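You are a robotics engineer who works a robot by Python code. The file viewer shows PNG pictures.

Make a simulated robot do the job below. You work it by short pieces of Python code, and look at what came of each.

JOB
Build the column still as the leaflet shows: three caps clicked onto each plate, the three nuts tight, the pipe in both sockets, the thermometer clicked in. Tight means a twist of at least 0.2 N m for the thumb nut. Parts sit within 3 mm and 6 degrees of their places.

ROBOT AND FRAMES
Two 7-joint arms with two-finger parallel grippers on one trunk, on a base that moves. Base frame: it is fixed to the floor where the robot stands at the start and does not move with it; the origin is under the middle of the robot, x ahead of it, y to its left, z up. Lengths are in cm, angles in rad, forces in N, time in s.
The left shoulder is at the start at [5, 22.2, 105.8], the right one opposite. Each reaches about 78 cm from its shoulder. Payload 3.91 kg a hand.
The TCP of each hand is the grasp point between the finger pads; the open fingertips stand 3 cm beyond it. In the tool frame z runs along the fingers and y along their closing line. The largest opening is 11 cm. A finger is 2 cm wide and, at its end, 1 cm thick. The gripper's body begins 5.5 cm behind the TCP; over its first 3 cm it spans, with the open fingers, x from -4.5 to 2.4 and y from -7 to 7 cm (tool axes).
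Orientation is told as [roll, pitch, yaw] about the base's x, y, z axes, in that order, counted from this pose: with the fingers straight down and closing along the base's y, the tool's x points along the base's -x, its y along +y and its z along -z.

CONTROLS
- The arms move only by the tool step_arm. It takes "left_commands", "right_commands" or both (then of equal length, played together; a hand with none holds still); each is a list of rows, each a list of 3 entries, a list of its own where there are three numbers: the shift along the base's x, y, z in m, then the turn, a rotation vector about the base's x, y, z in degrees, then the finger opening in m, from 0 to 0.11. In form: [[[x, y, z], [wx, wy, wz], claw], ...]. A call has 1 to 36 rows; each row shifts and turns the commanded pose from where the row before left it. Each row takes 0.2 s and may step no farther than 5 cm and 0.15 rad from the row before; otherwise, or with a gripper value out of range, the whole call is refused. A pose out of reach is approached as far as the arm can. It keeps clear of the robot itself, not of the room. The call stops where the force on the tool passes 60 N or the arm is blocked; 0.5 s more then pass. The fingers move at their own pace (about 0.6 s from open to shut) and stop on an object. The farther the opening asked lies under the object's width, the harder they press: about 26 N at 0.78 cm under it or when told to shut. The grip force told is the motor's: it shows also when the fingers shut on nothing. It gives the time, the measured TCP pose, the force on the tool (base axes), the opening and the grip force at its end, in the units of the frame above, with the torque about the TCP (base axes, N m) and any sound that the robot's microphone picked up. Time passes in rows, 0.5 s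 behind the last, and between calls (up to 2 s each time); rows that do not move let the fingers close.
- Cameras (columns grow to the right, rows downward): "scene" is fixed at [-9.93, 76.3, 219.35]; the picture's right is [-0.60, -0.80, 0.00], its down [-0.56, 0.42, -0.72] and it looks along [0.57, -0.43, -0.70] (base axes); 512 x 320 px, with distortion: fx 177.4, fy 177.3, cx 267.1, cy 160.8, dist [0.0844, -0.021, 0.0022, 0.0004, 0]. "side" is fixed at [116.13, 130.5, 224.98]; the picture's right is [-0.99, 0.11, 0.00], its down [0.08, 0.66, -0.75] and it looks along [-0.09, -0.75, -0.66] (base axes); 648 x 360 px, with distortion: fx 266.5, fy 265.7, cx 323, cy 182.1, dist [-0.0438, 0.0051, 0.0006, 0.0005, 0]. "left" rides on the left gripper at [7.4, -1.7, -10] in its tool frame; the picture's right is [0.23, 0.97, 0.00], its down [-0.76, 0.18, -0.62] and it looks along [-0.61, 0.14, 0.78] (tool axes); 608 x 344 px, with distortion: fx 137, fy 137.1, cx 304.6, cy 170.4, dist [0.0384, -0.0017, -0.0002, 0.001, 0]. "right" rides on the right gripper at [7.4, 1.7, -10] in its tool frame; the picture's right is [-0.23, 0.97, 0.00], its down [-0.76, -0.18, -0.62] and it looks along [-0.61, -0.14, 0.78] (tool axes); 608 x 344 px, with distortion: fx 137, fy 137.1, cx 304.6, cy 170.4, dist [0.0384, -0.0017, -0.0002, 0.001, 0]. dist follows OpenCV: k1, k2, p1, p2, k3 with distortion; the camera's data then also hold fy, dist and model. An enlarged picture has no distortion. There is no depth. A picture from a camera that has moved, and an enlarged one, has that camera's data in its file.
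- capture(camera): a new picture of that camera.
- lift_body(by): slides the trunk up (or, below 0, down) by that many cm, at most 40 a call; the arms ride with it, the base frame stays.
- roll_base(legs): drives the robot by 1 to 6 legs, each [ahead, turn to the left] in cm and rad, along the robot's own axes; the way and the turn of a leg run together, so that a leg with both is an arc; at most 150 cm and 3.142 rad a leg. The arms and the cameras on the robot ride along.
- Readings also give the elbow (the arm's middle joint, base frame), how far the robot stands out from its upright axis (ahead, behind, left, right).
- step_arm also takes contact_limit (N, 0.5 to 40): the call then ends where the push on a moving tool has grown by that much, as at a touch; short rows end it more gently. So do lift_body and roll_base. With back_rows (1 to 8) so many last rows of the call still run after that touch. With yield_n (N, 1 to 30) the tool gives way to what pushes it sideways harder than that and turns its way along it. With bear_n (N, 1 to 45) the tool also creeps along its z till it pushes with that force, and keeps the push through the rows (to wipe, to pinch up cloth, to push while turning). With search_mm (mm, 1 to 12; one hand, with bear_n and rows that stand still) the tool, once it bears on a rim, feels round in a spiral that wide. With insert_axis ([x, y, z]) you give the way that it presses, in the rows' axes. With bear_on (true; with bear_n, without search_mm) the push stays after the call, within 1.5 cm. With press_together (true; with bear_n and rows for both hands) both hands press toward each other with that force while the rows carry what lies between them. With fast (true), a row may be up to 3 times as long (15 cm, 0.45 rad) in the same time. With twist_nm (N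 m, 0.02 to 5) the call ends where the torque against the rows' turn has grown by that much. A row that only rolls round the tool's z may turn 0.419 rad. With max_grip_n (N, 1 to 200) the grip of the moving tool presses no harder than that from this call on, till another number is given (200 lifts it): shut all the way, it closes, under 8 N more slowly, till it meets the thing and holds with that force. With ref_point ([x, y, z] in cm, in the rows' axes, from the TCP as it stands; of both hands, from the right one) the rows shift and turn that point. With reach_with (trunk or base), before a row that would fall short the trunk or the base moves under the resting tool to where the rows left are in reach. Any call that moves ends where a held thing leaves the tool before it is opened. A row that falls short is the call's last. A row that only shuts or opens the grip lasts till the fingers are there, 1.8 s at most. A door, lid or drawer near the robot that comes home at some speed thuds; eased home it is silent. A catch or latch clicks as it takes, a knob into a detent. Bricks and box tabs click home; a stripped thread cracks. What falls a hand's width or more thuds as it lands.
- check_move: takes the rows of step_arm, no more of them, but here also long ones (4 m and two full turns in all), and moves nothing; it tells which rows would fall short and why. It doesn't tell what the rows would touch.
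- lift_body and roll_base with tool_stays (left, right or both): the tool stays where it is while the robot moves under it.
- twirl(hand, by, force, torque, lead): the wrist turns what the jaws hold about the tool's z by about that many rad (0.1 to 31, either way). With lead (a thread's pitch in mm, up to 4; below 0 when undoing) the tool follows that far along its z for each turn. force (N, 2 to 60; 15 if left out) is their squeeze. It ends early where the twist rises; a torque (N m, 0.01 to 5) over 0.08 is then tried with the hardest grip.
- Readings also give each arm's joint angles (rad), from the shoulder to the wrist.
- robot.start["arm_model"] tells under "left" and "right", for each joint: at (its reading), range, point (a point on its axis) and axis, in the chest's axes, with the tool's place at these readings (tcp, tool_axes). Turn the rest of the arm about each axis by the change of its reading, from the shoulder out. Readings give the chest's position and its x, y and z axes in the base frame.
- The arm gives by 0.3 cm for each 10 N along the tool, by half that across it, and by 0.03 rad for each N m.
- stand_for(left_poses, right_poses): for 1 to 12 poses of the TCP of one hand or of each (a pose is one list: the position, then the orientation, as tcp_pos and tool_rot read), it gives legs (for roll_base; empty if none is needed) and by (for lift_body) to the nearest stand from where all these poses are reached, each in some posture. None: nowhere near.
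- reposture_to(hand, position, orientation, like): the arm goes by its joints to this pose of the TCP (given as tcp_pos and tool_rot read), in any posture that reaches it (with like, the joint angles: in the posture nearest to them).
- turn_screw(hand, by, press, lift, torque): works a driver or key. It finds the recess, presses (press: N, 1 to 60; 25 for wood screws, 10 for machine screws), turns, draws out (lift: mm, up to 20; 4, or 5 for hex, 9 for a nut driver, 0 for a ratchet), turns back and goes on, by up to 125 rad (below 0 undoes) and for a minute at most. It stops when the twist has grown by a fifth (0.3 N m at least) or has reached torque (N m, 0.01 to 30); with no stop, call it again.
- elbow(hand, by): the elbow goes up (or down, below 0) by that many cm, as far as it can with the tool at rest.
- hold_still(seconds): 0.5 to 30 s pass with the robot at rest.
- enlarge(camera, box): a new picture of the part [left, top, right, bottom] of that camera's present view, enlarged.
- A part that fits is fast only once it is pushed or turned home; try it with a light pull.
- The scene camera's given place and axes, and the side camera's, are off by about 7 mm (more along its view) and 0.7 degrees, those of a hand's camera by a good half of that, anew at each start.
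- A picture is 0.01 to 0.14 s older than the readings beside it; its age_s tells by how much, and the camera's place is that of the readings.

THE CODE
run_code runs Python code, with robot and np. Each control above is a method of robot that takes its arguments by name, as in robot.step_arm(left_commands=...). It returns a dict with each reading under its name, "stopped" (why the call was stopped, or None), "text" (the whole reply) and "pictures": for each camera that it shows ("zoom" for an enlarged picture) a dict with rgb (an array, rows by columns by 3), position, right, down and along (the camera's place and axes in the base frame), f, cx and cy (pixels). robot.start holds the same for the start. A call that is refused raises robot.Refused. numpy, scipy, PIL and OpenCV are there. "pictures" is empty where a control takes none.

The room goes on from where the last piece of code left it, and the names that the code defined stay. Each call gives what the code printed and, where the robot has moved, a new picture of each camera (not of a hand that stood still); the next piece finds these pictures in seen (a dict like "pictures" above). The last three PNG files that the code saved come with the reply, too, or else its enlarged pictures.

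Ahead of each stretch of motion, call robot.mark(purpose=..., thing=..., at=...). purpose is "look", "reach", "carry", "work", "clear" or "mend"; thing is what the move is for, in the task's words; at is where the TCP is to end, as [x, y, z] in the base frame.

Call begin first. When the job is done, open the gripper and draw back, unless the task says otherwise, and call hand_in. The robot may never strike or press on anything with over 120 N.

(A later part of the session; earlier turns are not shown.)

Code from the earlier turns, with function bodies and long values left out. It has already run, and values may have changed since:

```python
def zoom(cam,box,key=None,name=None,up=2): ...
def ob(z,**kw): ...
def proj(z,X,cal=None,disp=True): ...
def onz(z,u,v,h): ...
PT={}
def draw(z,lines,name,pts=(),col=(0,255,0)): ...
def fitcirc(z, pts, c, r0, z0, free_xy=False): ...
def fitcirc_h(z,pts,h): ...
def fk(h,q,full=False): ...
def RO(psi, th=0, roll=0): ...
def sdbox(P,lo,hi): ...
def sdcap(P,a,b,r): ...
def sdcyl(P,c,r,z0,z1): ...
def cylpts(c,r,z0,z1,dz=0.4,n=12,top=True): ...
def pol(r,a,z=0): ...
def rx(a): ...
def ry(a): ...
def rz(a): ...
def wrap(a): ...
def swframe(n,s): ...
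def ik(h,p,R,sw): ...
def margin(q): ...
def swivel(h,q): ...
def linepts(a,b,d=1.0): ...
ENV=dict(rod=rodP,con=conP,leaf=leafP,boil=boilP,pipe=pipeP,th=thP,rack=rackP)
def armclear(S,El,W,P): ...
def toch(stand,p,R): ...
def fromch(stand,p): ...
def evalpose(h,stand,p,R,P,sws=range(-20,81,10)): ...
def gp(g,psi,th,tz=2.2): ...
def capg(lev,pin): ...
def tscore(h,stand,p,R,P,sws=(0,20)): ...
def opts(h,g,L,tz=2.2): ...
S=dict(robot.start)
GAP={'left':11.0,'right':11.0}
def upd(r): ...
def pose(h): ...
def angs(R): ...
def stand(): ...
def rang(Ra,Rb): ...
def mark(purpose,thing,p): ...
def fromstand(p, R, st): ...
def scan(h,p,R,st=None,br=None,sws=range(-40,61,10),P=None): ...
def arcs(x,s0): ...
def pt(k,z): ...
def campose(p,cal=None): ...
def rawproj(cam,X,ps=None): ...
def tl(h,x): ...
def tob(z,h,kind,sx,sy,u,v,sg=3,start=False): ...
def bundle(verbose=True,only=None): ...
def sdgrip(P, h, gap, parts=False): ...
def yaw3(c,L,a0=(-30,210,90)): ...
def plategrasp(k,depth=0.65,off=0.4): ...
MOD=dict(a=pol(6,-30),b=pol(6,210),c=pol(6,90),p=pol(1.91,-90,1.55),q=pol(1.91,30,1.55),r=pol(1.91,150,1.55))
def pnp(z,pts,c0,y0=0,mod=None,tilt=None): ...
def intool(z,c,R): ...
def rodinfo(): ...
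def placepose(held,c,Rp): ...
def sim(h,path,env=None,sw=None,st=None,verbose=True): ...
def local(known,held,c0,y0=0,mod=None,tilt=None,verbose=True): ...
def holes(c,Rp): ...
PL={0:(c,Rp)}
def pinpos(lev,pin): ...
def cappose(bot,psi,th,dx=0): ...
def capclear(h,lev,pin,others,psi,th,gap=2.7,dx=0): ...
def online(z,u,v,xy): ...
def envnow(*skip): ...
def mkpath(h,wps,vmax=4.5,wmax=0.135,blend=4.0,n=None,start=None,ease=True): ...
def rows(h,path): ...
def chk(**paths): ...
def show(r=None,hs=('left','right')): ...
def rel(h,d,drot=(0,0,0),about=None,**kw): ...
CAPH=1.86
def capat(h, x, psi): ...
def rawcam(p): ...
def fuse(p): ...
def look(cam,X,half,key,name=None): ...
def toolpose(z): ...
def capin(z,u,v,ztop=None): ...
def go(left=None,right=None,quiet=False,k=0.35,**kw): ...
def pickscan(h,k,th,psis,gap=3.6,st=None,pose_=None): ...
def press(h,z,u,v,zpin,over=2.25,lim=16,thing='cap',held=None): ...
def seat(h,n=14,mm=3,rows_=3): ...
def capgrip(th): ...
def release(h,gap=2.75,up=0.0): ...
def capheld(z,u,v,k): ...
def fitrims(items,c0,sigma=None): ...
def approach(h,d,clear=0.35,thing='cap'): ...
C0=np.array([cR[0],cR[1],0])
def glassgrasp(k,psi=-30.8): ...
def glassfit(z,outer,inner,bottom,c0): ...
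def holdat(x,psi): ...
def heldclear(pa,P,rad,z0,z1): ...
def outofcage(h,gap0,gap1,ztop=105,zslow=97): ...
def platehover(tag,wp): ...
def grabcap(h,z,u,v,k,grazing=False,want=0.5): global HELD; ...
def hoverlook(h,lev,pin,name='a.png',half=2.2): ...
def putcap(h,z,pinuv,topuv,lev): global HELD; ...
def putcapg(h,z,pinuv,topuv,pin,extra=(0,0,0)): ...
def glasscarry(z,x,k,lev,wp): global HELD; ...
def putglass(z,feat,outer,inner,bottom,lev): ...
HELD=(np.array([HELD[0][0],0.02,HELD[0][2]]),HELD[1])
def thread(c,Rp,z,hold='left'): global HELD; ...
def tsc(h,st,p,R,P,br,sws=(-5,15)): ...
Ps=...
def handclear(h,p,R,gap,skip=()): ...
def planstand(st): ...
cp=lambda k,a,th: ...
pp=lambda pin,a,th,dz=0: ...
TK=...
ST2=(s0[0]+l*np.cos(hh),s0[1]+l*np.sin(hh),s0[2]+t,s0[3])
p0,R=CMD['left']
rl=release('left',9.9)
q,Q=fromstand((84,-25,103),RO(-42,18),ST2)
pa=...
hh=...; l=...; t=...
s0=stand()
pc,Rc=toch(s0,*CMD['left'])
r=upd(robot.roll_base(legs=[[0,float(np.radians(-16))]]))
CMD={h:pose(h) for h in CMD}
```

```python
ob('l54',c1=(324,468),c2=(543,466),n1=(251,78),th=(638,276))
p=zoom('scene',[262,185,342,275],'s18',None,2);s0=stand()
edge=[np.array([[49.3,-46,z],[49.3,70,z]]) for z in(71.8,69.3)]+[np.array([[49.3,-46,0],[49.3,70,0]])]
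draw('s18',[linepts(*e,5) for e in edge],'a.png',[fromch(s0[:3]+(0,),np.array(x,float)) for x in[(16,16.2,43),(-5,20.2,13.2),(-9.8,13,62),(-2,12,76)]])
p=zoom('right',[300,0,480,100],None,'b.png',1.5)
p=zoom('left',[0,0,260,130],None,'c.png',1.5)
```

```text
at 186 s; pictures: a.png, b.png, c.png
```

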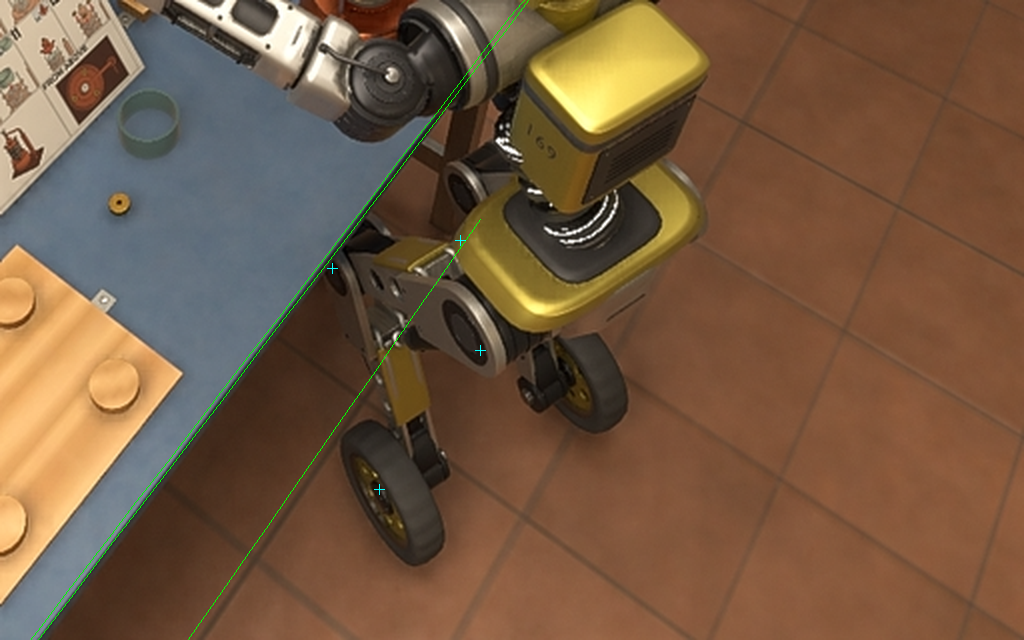

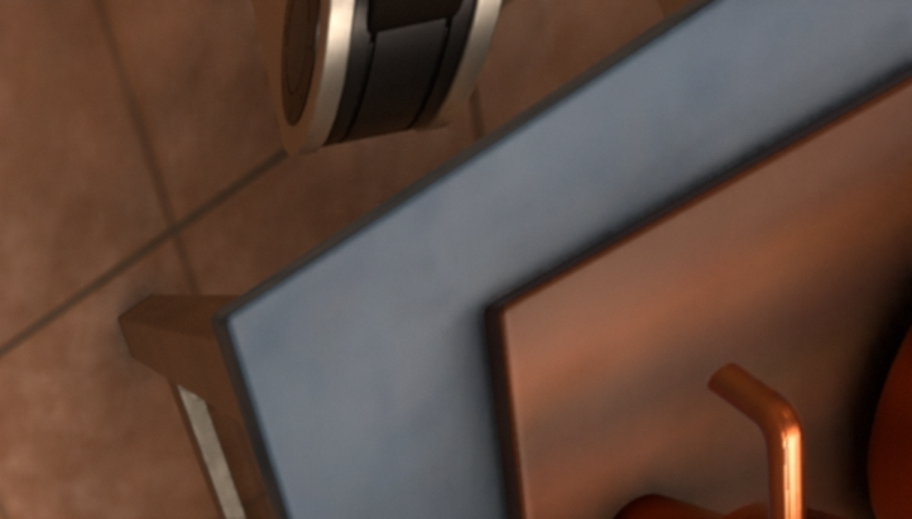

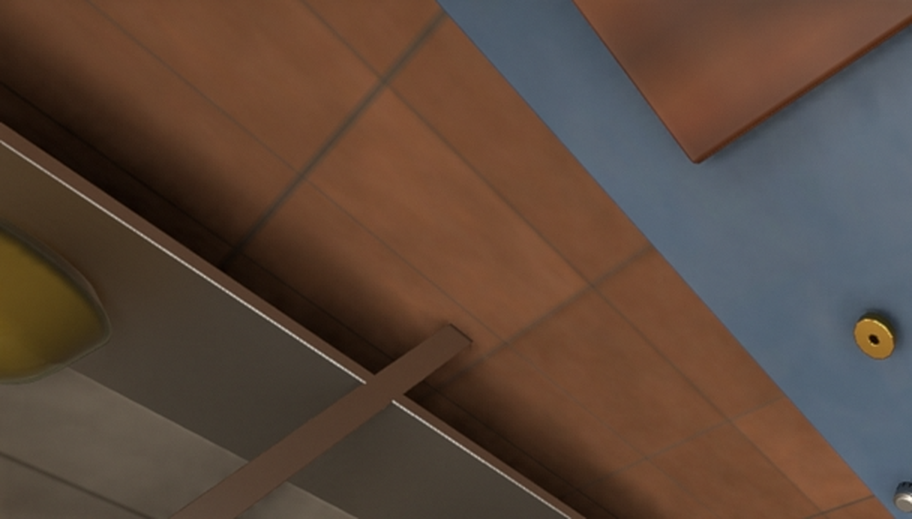

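```python
s0=stand();e_all=envnow();Pa=np.vstack(list(e_all.values()))
def rep(h,p,R,st,skip=(),gap=3.5,sws=(-5,5,15,25)):
    b=min((sdgrip((P-p)@R,h,gap).min(),k) for k,P in e_all.items() if k not in skip)
    low=(p+R@[7.9,1.8*(-1 if h=='left' else 1),-11])[2]-2-71.85
    print('hand %.1f %s cam-table %.1f'%(*b,low),end=' ');scan(h,p,R,st,sws=sws,P=Pa)
for zc in(106.3,100):
    st=s0[:3]+(zc,);print('trunk',zc)
    for h,k,L in(('left','c2',[(-25,42),(-35,42),(-30,46),(-40,46)]),('left','c1',[(-40,50),(-45,54),(-55,52)]),('right','c1',[(175,-42),(180,-46),(-5,45)]),('right','c2',[(185,-50),(195,-52)]),('left','c6',[(-15,10),(-15,14)])):
        for a,th in L: print(h,k,a,th,end=' ');rep(h,*cp(k,a,th),st,(k,))
```

```text
trunk 106.3
left c2 -25 42 hand 1.8 th cam-table 4.2 d=56 -5:0.43(j2)/6 5:0.42(j2)/7 15:0.41(j2)/6 25:0.38(j2)/6
left c2 -35 42 hand 2.1 th cam-table 4.2 d=55 -5:0.50(j2)/8 5:0.49(j2)/8 15:0.47(j2)/8 25:0.45(j2)/8
left c2 -30 46 hand 1.4 th cam-table 3.2 d=55 -5:0.50(j2)/8 5:0.49(j2)/8 15:0.47(j2)/8 25:0.44(j2)/8
left c2 -40 46 hand 1.6 th cam-table 3.2 d=55 -5:0.56(j2)/8 5:0.55(j2)/8 15:0.53(j2)/8 25:0.48(j3)/8
left c1 -40 50 hand 0.3 n1 cam-table 2.1 d=57 -5:0.27(j2)/2 5:0.26(j2)/2 15:0.25(j2)/2 25:0.22(j2)/2
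left c1 -45 54 hand -0.1 n1 cam-table 1.0 d=57 -5:0.33(j2)/4 5:0.32(j2)/4 15:0.31(j2)/4 25:0.28(j2)/3
left c1 -55 52 hand 2.1 rack cam-table 1.6 d=57 -5:0.34(j2)/4 5:0.33(j2)/4 15:0.32(j2)/4 25:0.30(j2)/4
right c1 175 -42 hand 4.4 c2 cam-table 14.8 d=55 -5:0.59(j2)/4 5:0.59(j2)/5 15:0.57(j2)/5 25:0.49(j3)/4
right c1 180 -46 hand 4.3 c2 cam-table 14.5 d=54 -5:0.63(j5)/5 5:0.64(j2)/6 15:0.62(j2)/6 25:0.49(j3)/5
right c1 -5 45 hand 2.7 n1 cam-table 3.4 d=54 -5:0.54(j5)/5 5:0.61(j2)/5 15:0.59(j2)/5 25:0.49(j3)/5
right c2 185 -50 hand 1.1 th cam-table 14.2 d=56 -5:0.46(j2)/1 5:0.45(j2)/1 15:0.43(j2)/1 25:0.41(j2)/0
right c2 195 -52 hand 2.5 th cam-table 14.0 d=56 -5:0.49(j2)/2 5:0.49(j2)/2 15:0.47(j2)/2 25:0.44(j2)/2
left c6 -15 10 hand 3.4 rack cam-table 11.0 d=53 -5:0.74(j6)/4 5:0.82(j6)/4 15:0.70(j3)/5 25:0.51(j3)/5
left c6 -15 14 hand 2.9 pipe cam-table 10.3 d=52 -5:0.79(j6)/4 5:0.88(j6)/5 15:0.70(j3)/5 25:0.50(j3)/5
trunk 100
left c2 -25 42 hand 1.8 th cam-table 4.2 d=54 -5:0.50(j2)/8 5:0.49(j2)/8 15:0.48(j2)/8 25:0.45(j2)/7
left c2 -35 42 hand 2.1 th cam-table 4.2 d=54 -5:0.56(j2)/9 5:0.56(j2)/9 15:0.54(j2)/9 25:0.51(j2)/9
left c2 -30 46 hand 1.4 th cam-table 3.2 d=53 -5:0.56(j2)/8 5:0.56(j2)/8 15:0.54(j2)/8 25:0.51(j2)/8
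left c2 -40 46 hand 1.6 th cam-table 3.2 d=53 -5:0.62(j2)/8 5:0.62(j2)/8 15:0.60(j2)/8 25:0.51(j3)/8
left c1 -40 50 hand 0.3 n1 cam-table 2.1 d=56 -5:0.37(j2)/5 5:0.36(j2)/5 15:0.34(j2)/5 25:0.32(j2)/4
left c1 -45 54 hand -0.1 n1 cam-table 1.0 d=55 -5:0.43(j2)/5 5:0.42(j2)/5 15:0.40(j2)/6 25:0.37(j2)/5
left c1 -55 52 hand 2.1 rack cam-table 1.6 d=56 -5:0.45(j2)/6 5:0.44(j2)/6 15:0.42(j2)/6 25:0.40(j2)/6
right c1 175 -42 hand 4.4 c2 cam-table 14.8 d=53 -5:0.66(j2)/5 5:0.65(j2)/6 15:0.63(j2)/6 25:0.51(j3)/5
right c1 180 -46 hand 4.3 c2 cam-table 14.5 d=53 -5:0.67(j5)/6 5:0.71(j2)/6 15:0.68(j3)/6 25:0.50(j3)/6
right c1 -5 45 hand 2.7 n1 cam-table 3.4 d=53 -5:0.60(j5)/6 5:0.68(j2)/6 15:0.66(j2)/6 25:0.51(j3)/5
right c2 185 -50 hand 1.1 th cam-table 14.2 d=54 -5:0.54(j2)/2 5:0.53(j2)/2 15:0.51(j2)/2 25:0.48(j2)/2
right c2 195 -52 hand 2.5 th cam-table 14.0 d=54 -5:0.58(j2)/4 5:0.57(j2)/4 15:0.55(j2)/4 25:0.50(j3)/3
left c6 -15 10 hand 3.4 rack cam-table 11.0 d=52 -5:0.63(j6)/4 5:0.72(j6)/4 15:0.69(j3)/4 25:0.49(j3)/5
left c6 -15 14 hand 2.9 pipe cam-table 10.3 d=51 -5:0.68(j6)/4 5:0.77(j6)/4 15:0.68(j3)/4 25:0.48(j3)/5
at 186 s; pictures: none, as the robot has not moved
```

```python
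look('side',np.array([80,-15,80.]),32,'Dov','a.png')
look('scene',np.array([80,-15,80.]),32,'Sov','b.png')
from PIL import Image
r=robot.capture(camera='left'); Image.fromarray(r['pictures']['left']['rgb']).resize((1216,688),Image.LANCZOS).save('c.png')
for pin,others,psis,ths in [('F',[],(-150,-140,-160),(42,52)),('S',['F'],(-120,-110,-100,-90),(42,52)),('N',['F','S'],(-30,),(10,))]:
    for th in ths:
        for a in psis:
            c=capclear('left',2,pin,others,a,th); print(pin,a,th,'caps %.2f'%c[0],'rods %.2f %s'%c[1],end=' '); scan('left',*pp(pin,a,th),sws=(-10,5,20,35,50))
```

```text
F -150 42 caps 1.24 rods 1.95 fing d=36 -10:0.57(j4)/14 5:0.45(j5)/14 20:0.23(j5)/14 35:-0.02(j5)/14 50:-0.27(j5)/14
F -140 42 caps 0.96 rods 1.81 fing d=34 -10:0.48(j4)/13 5:0.48(j4)/13 20:0.27(j5)/13 35:-0.01(j5)/13 50:-0.24(j5)/13
F -160 42 caps 1.02 rods 1.69 fing d=38 -10:0.47(j6)/13 5:0.42(j5)/13 20:0.22(j5)/13 35:-0.01(j5)/13 50:-0.25(j5)/13
F -150 52 caps 1.40 rods 1.95 fing d=37 -10:0.50(j5)/14 5:0.31(j5)/14 20:0.08(j5)/14 35:-0.17(j5)/14 50:-0.13(j5)/14
F -140 52 caps 1.14 rods 1.81 fing d=35 -10:0.51(j4)/13 5:0.35(j5)/13 20:0.10(j5)/13 35:-0.19(j5)/13 50:-0.07(j5)/13
F -160 52 caps 1.19 rods 1.69 fing d=40 -10:0.46(j5)/13 5:0.28(j5)/13 20:0.08(j5)/13 35:-0.14(j5)/13 50:-0.18(j5)/13
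S -120 42 caps 0.40 rods -0.01 body d=29 -10:0.29(j4)/10 5:0.29(j4)/10 20:0.29(j4)/10 35:0.15(j5)/10 50:-0.21(j5)/10
S -110 42 caps 0.40 rods 0.31 body d=27 -10:0.19(j4)/9 5:0.19(j4)/9 20:0.19(j4)/9 35:0.19(j4)/9 50:-0.26(j5)/9
S -100 42 caps 0.20 rods 0.57 body d=25 -10:0.11(j4)/9 5:0.11(j4)/9 20:0.11(j4)/9 35:0.11(j4)/9 50:-0.02(j5)/9
S -90 42 caps 0.15 rods 0.66 body d=23 -10:0.03(j4)/9 5:0.03(j4)/9 20:0.03(j4)/9 35:0.03(j4)/9 50:0.03(j4)/9
S -120 52 caps 0.33 rods -0.65 body d=29 -10:0.27(j4)/9 5:0.27(j4)/9 20:0.27(j4)/9 35:-0.17(j5)/9 50:-0.04(j2)/9
S -110 52 caps 0.11 rods -0.86 body d=26 -10:0.16(j4)/9 5:0.16(j4)/9 20:0.16(j4)/9 35:-0.05(j5)/9 50:-0.02(j2)/9
S -100 52 caps -0.07 rods -0.87 body d=23 -10:0.05(j4)/8 5:0.05(j4)/8 20:0.05(j4)/8 35:0.05(j4)/8 50:-0.01(j2)/8
S -90 52 caps -0.11 rods -0.80 body d=21 -10:-0.04(j4)/8 5:-0.04(j4)/8 20:-0.04(j4)/8 35:-0.04(j4)/8 50:-0.04(j4)/8
N -30 10 caps 0.64 rods 2.00 fing d=29 -10:0.10(j6)/10 5:0.25(j4)/11 20:0.25(j4)/13 35:0.25(j4)/13 50:0.25(j4)/13
at 186 s; pictures: a.png, b.png, c.png
```

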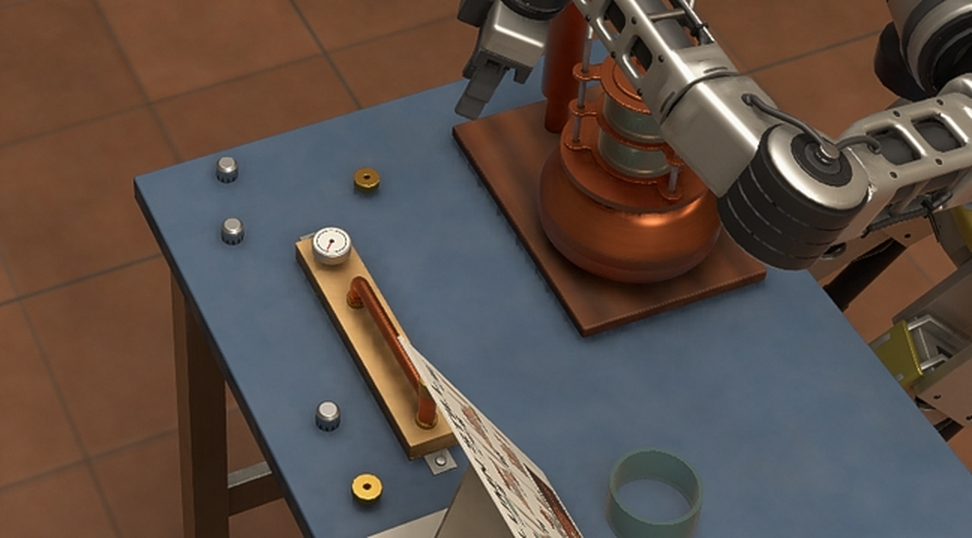

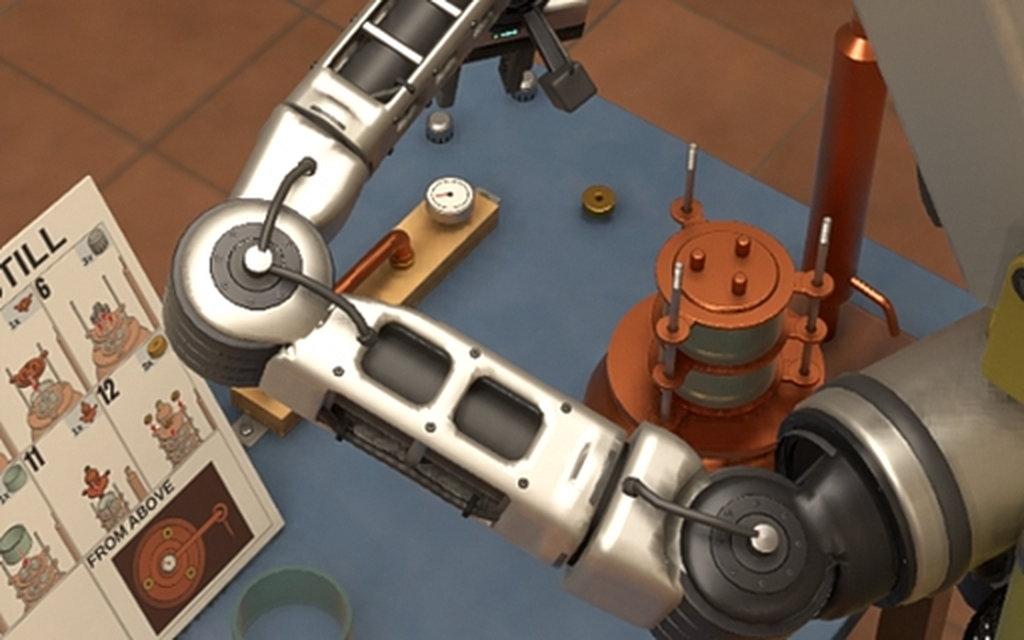

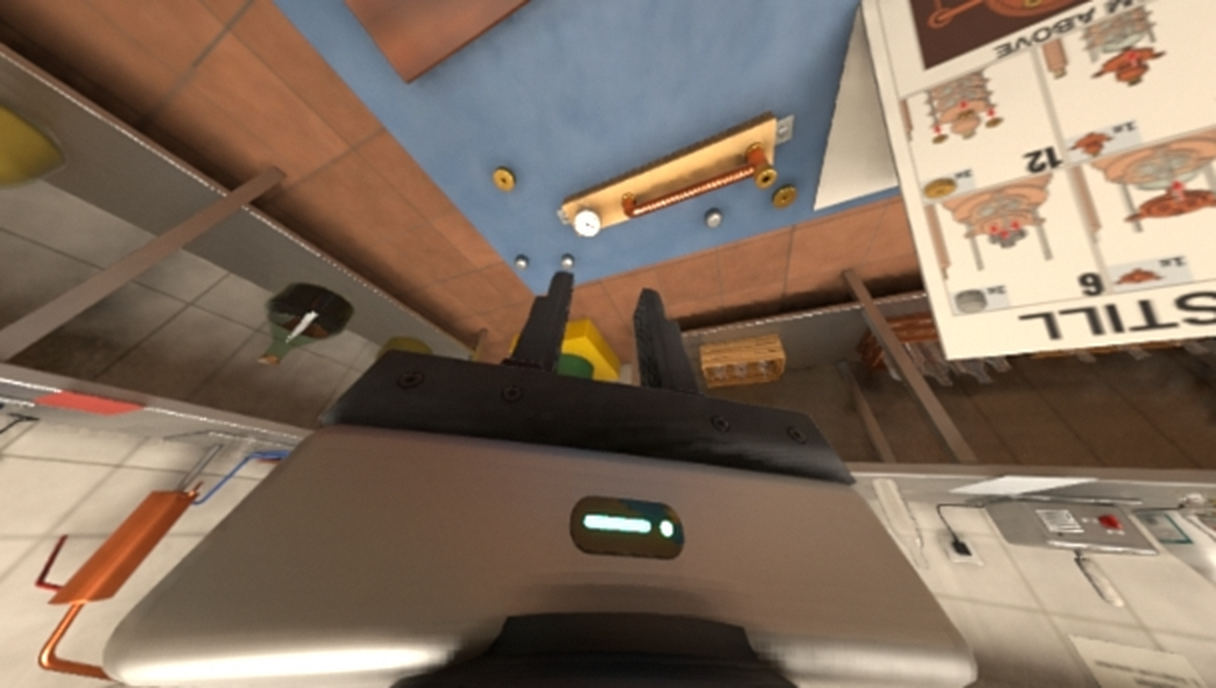

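```python
for a in (-15,-30,-60,-90):
    c=capclear('left',2,'S',[],a,10); print('S',a,'caps %.2f'%c[0],'rods %.2f %s'%c[1],end=' '); scan('left',*pp('S',a,10),sws=(-10,5,20,35,50))
for a in (-150,-140):
    c=capclear('left',2,'F',['S'],a,42); print('F',a,'caps %.2f'%c[0],'rods %.2f %s'%c[1],end=' '); scan('left',*pp('F',a,42),sws=(-10,5,20,35,50))
for a in (140,150,160):
    c=capclear('right',2,'N',['S','F'],a,-46); print('N',a,'caps %.2f'%c[0],'rods %.2f %s'%c[1],end=' '); scan('right',*pp('N',a,-46),sws=(-10,5,20,35,50))
pickscan('left','c6',10,(-15,-30));pickscan('left','c6',14,(-15,-30))
pickscan('left','c2',42,(-35,-45));pickscan('right','c1',-46,(170,180,190));pickscan('right','c1',-40,(170,180,190))
show()
print(CMD['left'][0],CMD['right'][0],GAP)
```

```text
S -15 caps 0.37 rods 2.38 fing d=32 -10:0.07(j6)/9 5:0.30(j6)/11 20:0.40(j4)/12 35:0.40(j4)/12 50:0.40(j4)/12
S -30 caps 0.48 rods 1.73 fing d=32 -10:0.12(j6)/9 5:0.35(j6)/11 20:0.37(j4)/12 35:0.37(j4)/12 50:0.37(j4)/12
S -60 caps 0.37 rods 1.90 fing d=31 -10:0.21(j6)/10 5:0.35(j4)/11 20:0.35(j4)/12 35:0.35(j4)/13 50:0.35(j4)/13
S -90 caps 1.36 rods 2.03 fing d=32 -10:0.29(j6)/10 5:0.38(j4)/12 20:0.38(j4)/12 35:0.38(j4)/12 50:0.38(j4)/12
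F -150 caps 0.53 rods 1.95 fing d=36 -10:0.57(j4)/14 5:0.45(j5)/14 20:0.23(j5)/14 35:-0.02(j5)/14 50:-0.27(j5)/14
F -140 caps 0.78 rods 1.81 fing d=34 -10:0.48(j4)/13 5:0.48(j4)/13 20:0.27(j5)/13 35:-0.01(j5)/13 50:-0.24(j5)/13
N 140 caps 0.22 rods 1.88 fing d=33 -10:-0.47(j6)/-5 5:-0.26(j6)/-2 20:-0.03(j6)/4 35:0.17(j2)/10 50:0.14(j2)/13
N 150 caps 0.47 rods 2.00 fing d=30 -10:-0.41(j6)/-5 5:-0.20(j6)/-2 20:0.03(j6)/4 35:0.22(j2)/11 50:0.20(j2)/13
N 160 caps 0.15 rods 1.71 fing d=27 -10:-0.33(j6)/-3 5:-0.12(j6)/-0 20:0.11(j6)/5 35:0.21(j4)/11 50:0.21(j4)/13
c6 -15 hand 3.3 rack d=53 -10:0.70(j6)/4 5:0.82(j6)/4 20:0.61(j3)/5 35:0.32(j3)/5
c6 -30 hand 2.7 pipe d=53 -10:0.72(j6)/3 5:0.85(j6)/4 20:0.61(j3)/4 35:0.32(j3)/4
c6 -15 hand 2.9 pipe d=52 -10:0.75(j6)/4 5:0.88(j6)/5 20:0.60(j3)/5 35:0.31(j3)/5
c6 -30 hand 2.3 pipe d=52 -10:0.78(j6)/3 5:0.91(j3)/4 20:0.60(j3)/4 35:0.30(j3)/4
c2 -35 hand 2.1 th d=55 -10:0.50(j2)/8 5:0.49(j2)/8 20:0.46(j2)/8 35:0.32(j3)/7
c2 -45 hand 1.4 th d=56 -10:0.53(j2)/8 5:0.53(j2)/8 20:0.50(j2)/8 35:0.33(j3)/8
c1 170 hand 4.3 n1 d=54 -10:0.38(j5)/4 5:0.50(j5)/4 20:0.56(j2)/4 35:0.32(j3)/3
c1 180 hand 4.3 c2 d=54 -10:0.58(j5)/5 5:0.64(j2)/6 20:0.57(j3)/5 35:0.32(j3)/5
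c1 190 hand 4.3 c2 d=55 -10:0.66(j2)/7 5:0.66(j2)/7 20:0.59(j3)/7 35:0.33(j3)/6
c1 170 hand 4.4 c2 d=55 -10:0.55(j2)/3 5:0.55(j2)/4 20:0.52(j2)/3 35:0.33(j3)/3
c1 180 hand 4.3 c2 d=55 -10:0.59(j2)/5 5:0.58(j2)/5 20:0.56(j2)/5 35:0.33(j3)/4
c1 190 hand 4.3 c2 d=56 -10:0.60(j2)/6 5:0.60(j2)/6 20:0.57(j2)/6 35:0.34(j3)/5
  left [ 82.52 -17.42 103.08] [-34.4  17.8  -0.1] gap 3.55 grip 0.1 F [ 0.4 -0.1  0.3] M [-0.01 -0.03  0.01] sw 4 q [ 1.95  0.65 -1.56  1.76  1.67 -1.55  0.9 ]
  right [ 51.39 -55.75  95.84] [-16.1  -0.1   0. ] gap 4.02 grip 0.0 F [-1.  -1.1 -0.5] M [-0.02 -0.04  0.01] sw -7 q [ 1.88  1.48 -1.57  2.18 -1.37  1.81 -2.51]
[ 82.516 -17.415 103.08 ] [ 51.392 -55.749  95.84 ] {'left': 3.6, 'right': 4.0}
at 186 s; pictures: none, as the robot has not moved
```

```python
p,R=cp('c6',-15,12);p=p+[0,0,.35]
pa=mkpath('left',[(p+[-3.5,-1,13],R,3.6),(p+[-.6,0,3.5],R,3.6,3.0),(p,R,3.6,1.6)],blend=4)
sim('left',pa,envnow('c6'))
if chk(left=pa):
    mark('reach','cap',p);r=go(left=pa)
    n='L%d'%S['time_s'];look('left',pt('c6',73),2.4,n,'a.png');print(n,proj(n,pt('c6',73.69)))
```

```text
left rows 13 unreachable 0; joint margin 0.47 [ 1.93  0.65 -1.57  1.75  1.65 -1.54  0.9 ] sw 4; arm clear 4.6 leaf ; hand clear 3.4 rack
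every row is in reach
off [ 0.05  0.07 -0.03] [ 0.  -0.2  0.2] t 188.9 stopped: None {'stops so far': 2} trunk 106.5
  left [99.17 -9.87 75.71] [-14.8  12.2   0.1] gap 3.55 grip 0.1 F [ 0.5 -0.1 -0.3] M [ 0.04 -0.02  0.02] sw 8 q [ 1.41  0.56 -1.73  1.06  1.44 -1.12  0.66]
L188 [432.551 293.502]
at 189 s; pictures: scene, left, side, a.png
```

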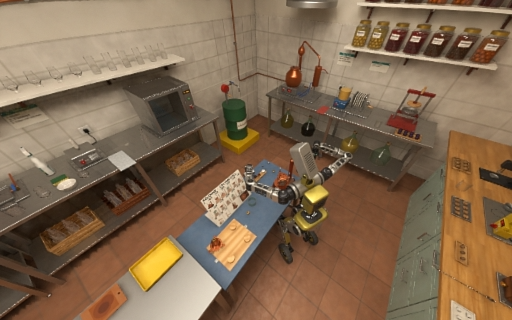

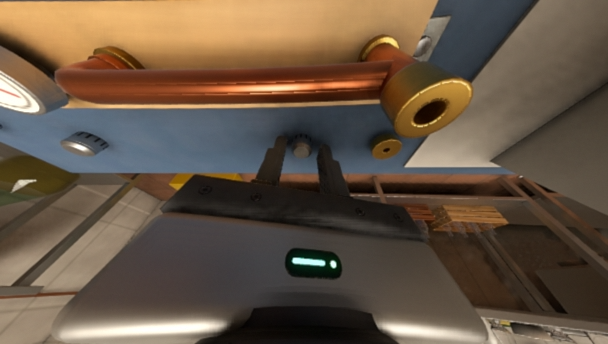

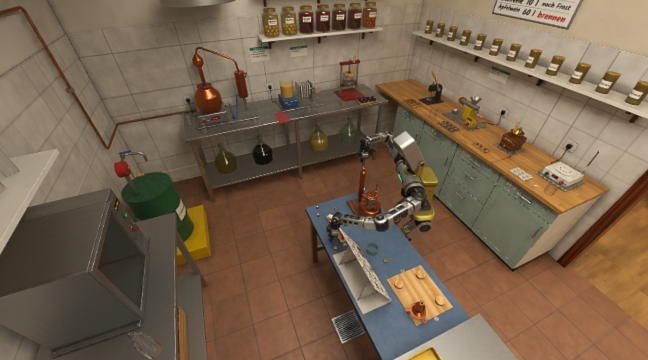

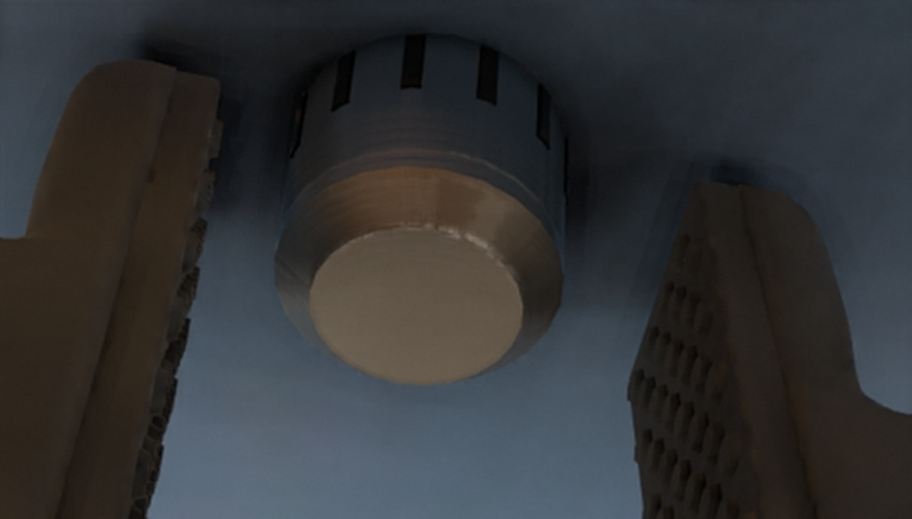

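```python
look('left',np.array([92.1,-4.9,77.5]),3.6,'Lpp1','b.png');look('left',np.array([92.1,-19,76.5]),3.6,'Lpp2','c.png');look('left',pt('n3',72.8),2.2,'Ln3');look('left',np.array([92.1,-26.2,76]),3,'Lth1')
grabcap('left','L188',417,304,'c6')
p,R=capat('left',pinpos(2,'S')+[0,0,3],-85);p0,_=CMD['left']
pa=mkpath('left',[(p0+[0,0,9],None,None,3),(p0+[-6,-2,26],RO(-30,12)),(p+[6,0,5.5],R),(p+[0,0,4.5],R),(p,R,None,2)],blend=4)
sim('left',pa,envnow());print(heldclear(pa,np.vstack([ENV['rod'],ENV['con']]),1.1,0,CAPH),p)
if chk(left=pa):
    mark('carry','cap',p-[0,0,4.2]);r=go(left=pa);hoverlook('left',2,'S')
```

```text
corner 0.75 side -0.13
off [0.06 0.06 0.08] [ 0.  -0.3  0.1] t 189.6 stopped: None {'stops so far': 2} trunk 106.6
  left [99.16 -9.99 75.56] [-14.9  12.3   0.1] gap 2.1 grip 26.4 F [0.4 1.  2.5] M [-0.01  0.   -0.01] sw 8 q [ 1.41  0.56 -1.73  1.06  1.43 -1.12  0.67]
held [0.26 0.01 3.67]
left rows 20 unreachable 0; joint margin 0.40 [ 1.96  0.49 -1.43  2.12  1.92 -1.48  0.56] sw 8; arm clear 4.9 leaf ; hand clear 3.8 rod
3.5293281552574896 [ 63.612 -20.695 102.119]
every row is in reach
off [ 0.06  0.13 -0.04] [-0.   0.1 -0. ] t 194.0 stopped: None {'stops so far': 2} trunk 105.9
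  left [ 63.67 -20.56 102.08] [-85.   12.2  -0. ] gap 2.1 grip 26.4 F [ 0.1 -0.5 -0.6] M [ 0.03  0.02 -0.01] sw 6 q [ 1.93  0.49 -1.37  2.11  1.92 -1.53  0.56]
L194 {'S': [409.0, 263.0], 'F': [528.0, 173.0], 'N': [373.0, 119.0]} top [405. 404.]
at 194 s; pictures: scene, left, side, b.png, c.png, a.png
```

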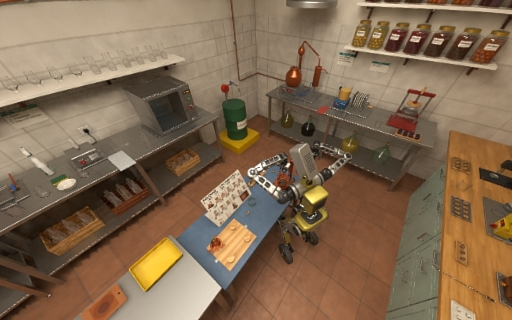

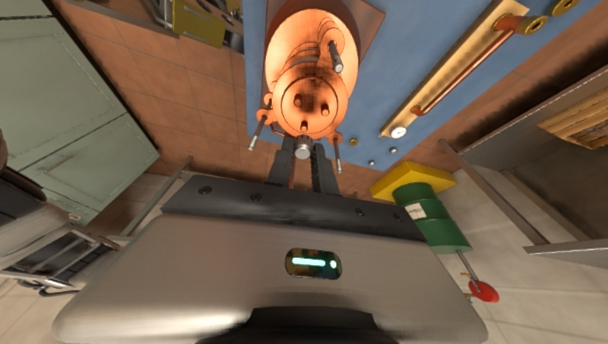

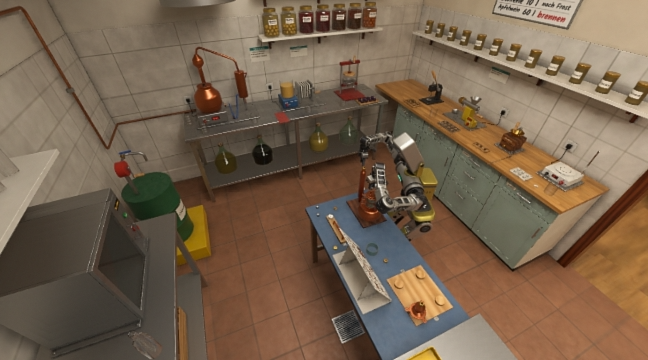

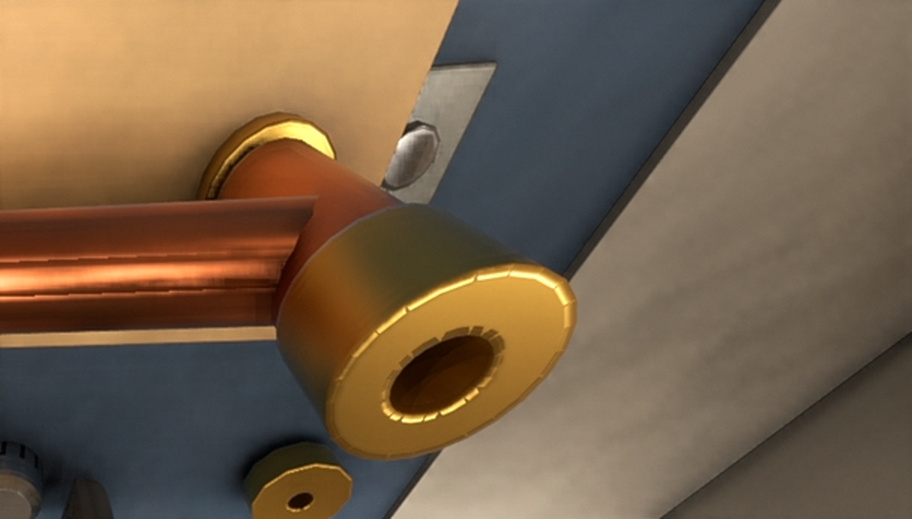

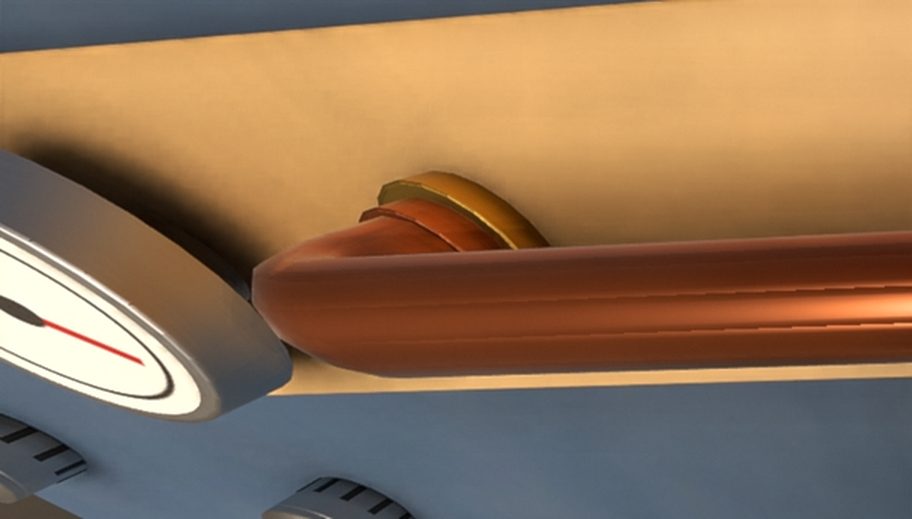

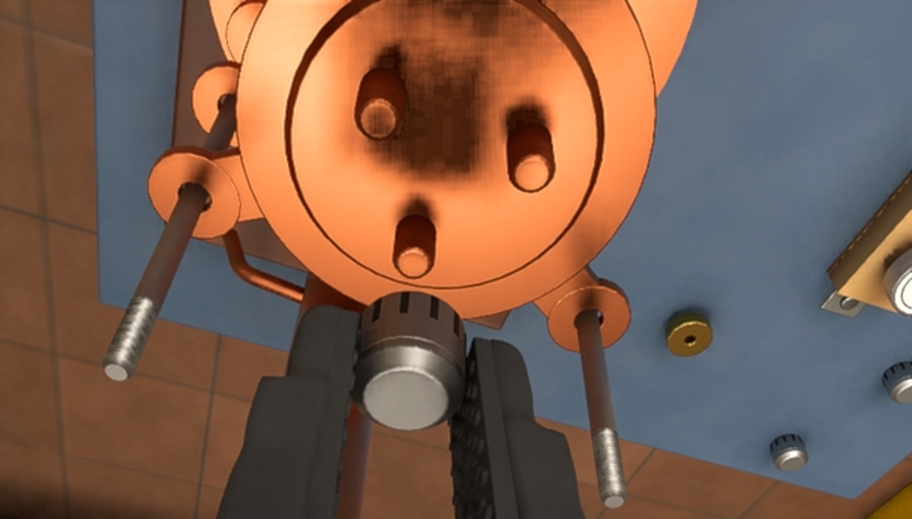

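```python
r=putcap('left','L194',(413,262),(405,400),2);print(r['text'][-600:])
t,R=pose('left');print('cap bottom',(t+R@HELD[0]).round(2),'pin top',pinpos(2,'S').round(2))
```

```text
pin [ 63.76 -21.15  95.48] cap [ 63.77 -20.9   98.37]
shift [-0.01 -0.25 -2.54]
off [ 0.01  0.03 -0.05] [-0.   0.1 -0. ] t 195.0 stopped: None {'stops so far': 2} trunk 105.9
  left [ 63.63 -20.86  99.51] [-85.   12.2  -0. ] gap 2.1 grip 25.4 F [-0.1 -0.6 -0.6] M [ 0.    0.01 -0.01] sw 6 q [ 1.88  0.48 -1.41  2.14  1.86 -1.49  0.58]
off [-0.14  0.08 -1.53] [-0.3  0.   0.2] t 197.5 stopped: stopped in row 3 (left hand): it sank and bears again, or is held from two sides; the commanded pose is now the measured one {'left_mean force': [0.07, 0.3, 3.22], 'right_mean force': [0.02, 0.18, 0.17], 'the left tool went since the first touch': [0.02, 0.02, 0.03], 'heard': 'snap', 'stops so far': 2, 'stopped in row 3 (left hand)': 'it sank and bears again, or is held from two sides; the commanded pose is now the measured one'} trunk 105.8
  left [ 63.48 -20.8   98.02] [-84.8  12.5  -0. ] gap 2.1 grip 26.3 F [0.2 0.6 0.8] M [-0.03 -0.   -0.01] sw 5 q [ 1.86  0.49 -1.44  2.17  1.81 -1.47  0.6 ]
588, 2.171, -1.358, 1.819, -2.506]
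right_elbow: [40.76, -54.55, 107.33]
left joints allow a turn about the tool's z of: [3.665, -2.443]
the left tool went since the first touch: [0.02, 0.02, 0.03]
trunk travel left (down, up): [-30.0, 18.2]
robot x, y, heading: [36.18, -1.57, -0.088]
stands out: [37.4, 29.3, 40.3, 57.9]
chest position: [36.09, -2.08, 105.85]
chest axes: [[0.9959, -0.0906, 0.0001], [0.0906, 0.9959, -0.0001], [0.0, 0.0001, 1.0]]
heard: snap
stops so far: 2
stopped in row 3 (left hand): it sank and bears again, or is held from two sides; the commanded pose is now the measured one
cap bottom [ 63.54 -21.33  94.38] pin top [ 63.67 -21.21  95.48]
at 198 s; pictures: scene, left, side
```

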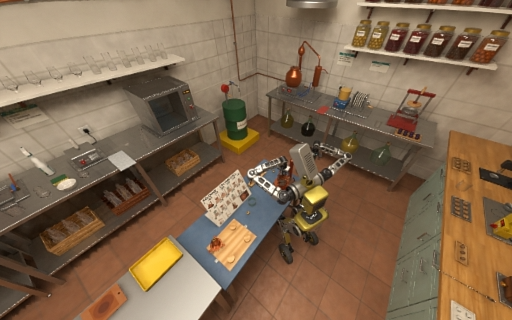

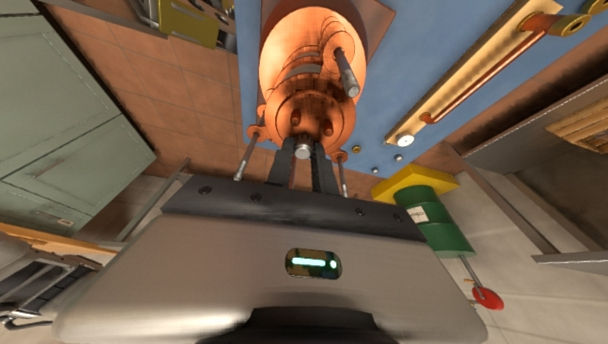

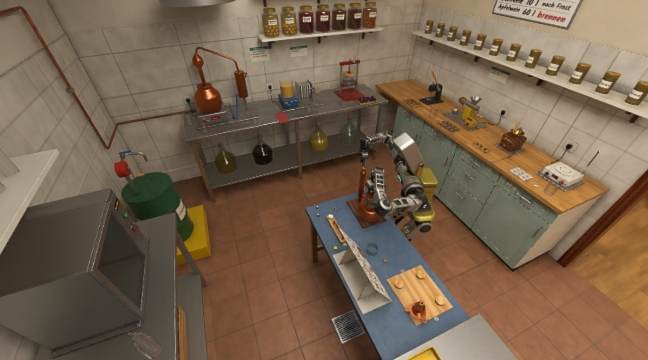

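```python
print('c1',onz('L194',791,460,73.69).round(2),PT['c1'].round(2),'n1',onz('L194',689,338,73.4).round(2),PT['n1'].round(2),'c2',PT['c2'].round(2))
rl,up=outofcage('left',2.9,3.6,ztop=105.5,zslow=103)
p,R=cp('c2',-35,42);p=p+[0,0,.35]
pa=mkpath('left',up+[(np.array([77,-24,105.]),RO(-60,25),3.6),(p+[-6,3,13],R,3.6),(p+[-1.0,.7,4],R,3.6,3.0),(p,R,3.6,1.6)],blend=4,start=rl[-1])
sim('left',pa,envnow('c2'));print(len(pa))
ok=chk(left=rl+pa)
```

```text
c1 [ 96.74 -42.08  73.69] [ 96.83 -42.06  73.69] n1 [ 84.37 -35.27  73.4 ] [ 84.39 -35.24  73.37] c2 [ 99.4  -34.09  73.7 ]
left rows 21 unreachable 0; joint margin 0.35 [ 1.86  0.49 -1.43  2.17  1.82 -1.47  0.6 ] sw 5; arm clear 7.9 rod ; hand clear 1.5 col
21
every row is in reach
at 198 s; pictures: scene, side
```

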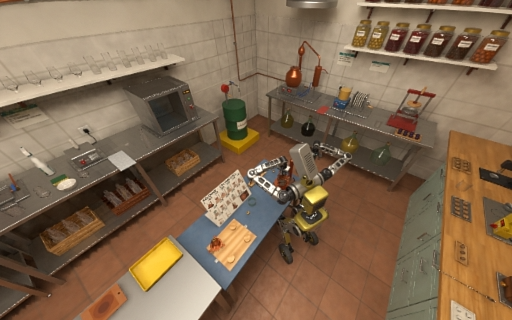

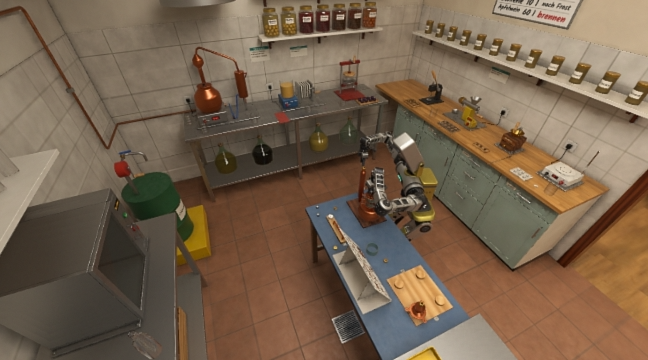

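```python
e=envnow('c2');print({k:round(min(sdgrip((P-q)@Q,'left',g).min() for q,Q,g in pa[1:]),1) for k,P in e.items()})
mark('clear','cap',rl[-1][0]);go(left=rl,quiet=True)
mark('reach','cap',p);r=go(left=pa)
n='L%d'%S['time_s'];look('left',pt('c2',73),2.4,n,'a.png');print(n,proj(n,pt('c2',73.69)))
look('left',np.array([92.1,-26.2,76]),3,'Lth2','b.png')
```

```text
{'rod': np.float64(1.9), 'con': np.float64(8.0), 'leaf': np.float64(23.9), 'boil': np.float64(10.1), 'pipe': np.float64(5.5), 'th': np.float64(2.4), 'rack': np.float64(3.9), 'board': np.float64(69.7), 'head': np.float64(67.7), 'col': np.float64(2.7), 'g2': np.float64(30.9), 'n1': np.float64(6.5), 'n2': np.float64(44.5), 'n3': np.float64(23.0), 'c1': np.float64(4.3)}
off [0.13 0.01 0.01] [0.3 0.1 0.3] t 203.0 stopped: None {'stops so far': 2} trunk 106.0
  left [ 98.32 -33.24  75.51] [-34.9  41.8   0.2] gap 3.59 grip 0.0 F [ 0.8 -0.  -0.2] M [ 0.01 -0.01 -0.01] sw 3 q [ 1.31  0.1  -1.71  0.82  0.95 -0.69  0.83]
L203 [410.553 300.157]
at 203 s; pictures: scene, left, side, a.png, b.png
```

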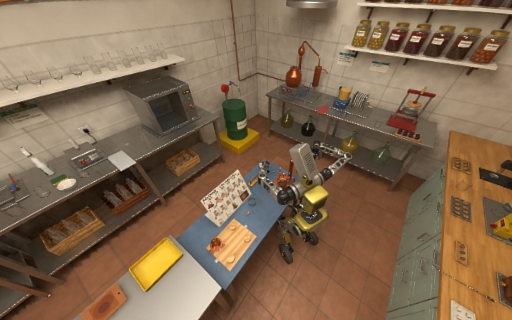

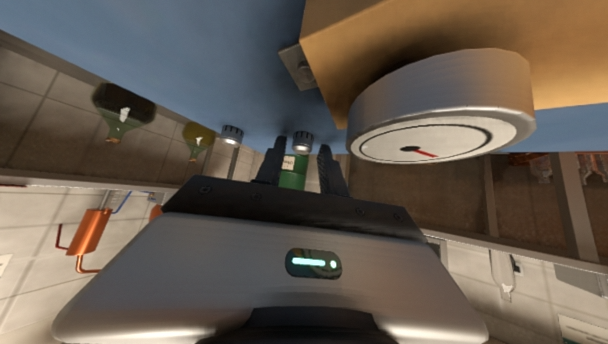

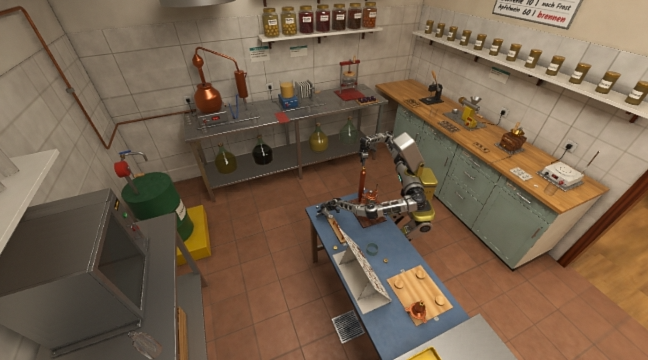

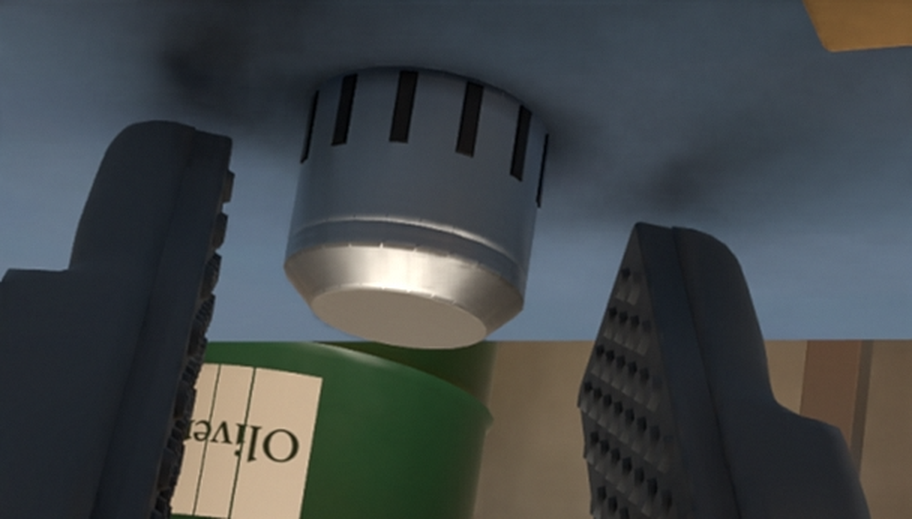

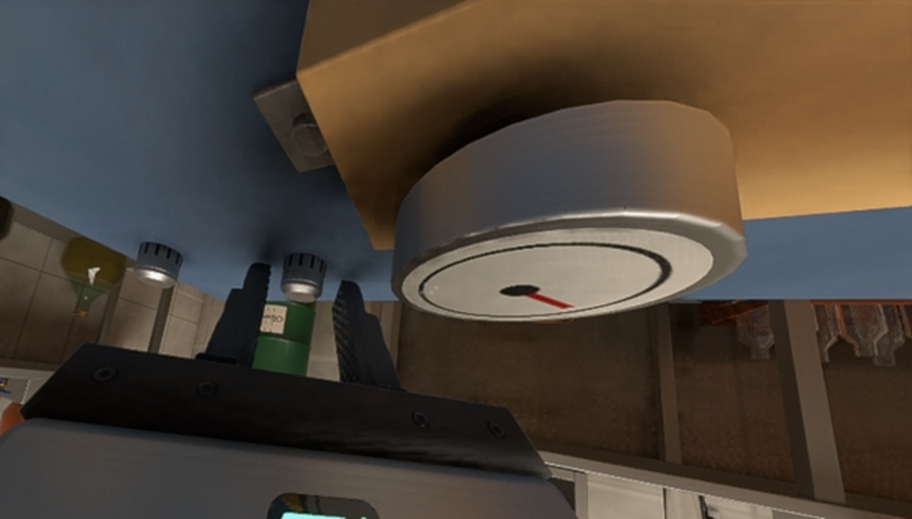

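```python
grabcap('left','L203',399,317,'c2',grazing=True)
for a in (-150,-145,-140): print(a,capclear('left',2,'F',['S'],a,42))
p,R=capat('left',pinpos(2,'F')+[0,0,1.0],-144);p0,_=CMD['left']
out=rz(np.radians(36))@[1,0,0]
pa=mkpath('left',[(p0+[-.5,.3,8],None,None,3),(p0+[-10,7,22],RO(-55,42)),(p+out*7+[0,0,6],RO(-125,42)),(p+out*2+[0,0,3.5],R,None,3),(p,R,None,1.6)],blend=4)
sim('left',pa,envnow());print(heldclear(pa,np.vstack([ENV['rod'],ENV['con']]),1.1,0,CAPH),p,len(pa))
e=envnow();print({k:round(float(min(sdgrip((P-q)@Q,'left',2.1).min() for q,Q,g in pa[1:])),1) for k,P in e.items()})
ok=chk(left=pa)
```

```text
corner 0.52 side -0.16
off [ 0.14 -0.09  0.06] [0.  0.  0.1] t 203.7 stopped: None {'stops so far': 2} trunk 106.0
  left [ 98.29 -33.47  75.54] [-34.9  41.9   0.1] gap 2.1 grip 26.2 F [0.7 1.3 1.8] M [-0.01 -0.04  0.02] sw 3 q [ 1.31  0.1  -1.71  0.82  0.95 -0.69  0.83]
held [1.26 0.01 3.44]
-150 (np.float64(0.532137956495421), (np.float64(1.9531306864993607), 'fing'))
-145 (np.float64(0.6615690752247089), (np.float64(1.974542326181497), 'fing'))
-140 (np.float64(0.7817667643148507), (np.float64(1.8127114462303964), 'fing'))
left rows 23 unreachable 0; joint margin 0.36 [ 1.94  0.87 -1.62  1.9   2.5  -1.34 -1.06] sw 3; arm clear 8.7 rod ; hand clear 3.1 col
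3.695136302319374 [ 66.454 -17.562  99.882] 23
{'rod': 2.2, 'con': 11.4, 'leaf': 20.9, 'boil': 12.6, 'pipe': 7.5, 'th': 4.7, 'rack': 6.0, 'board': 60.9, 'head': 58.3, 'col': 3.1, 'g2': 28.4, 'n1': 8.6, 'n2': 37.9, 'n3': 24.2, 'c1': 5.8}
every row is in reach
at 204 s; pictures: scene, left, side
```

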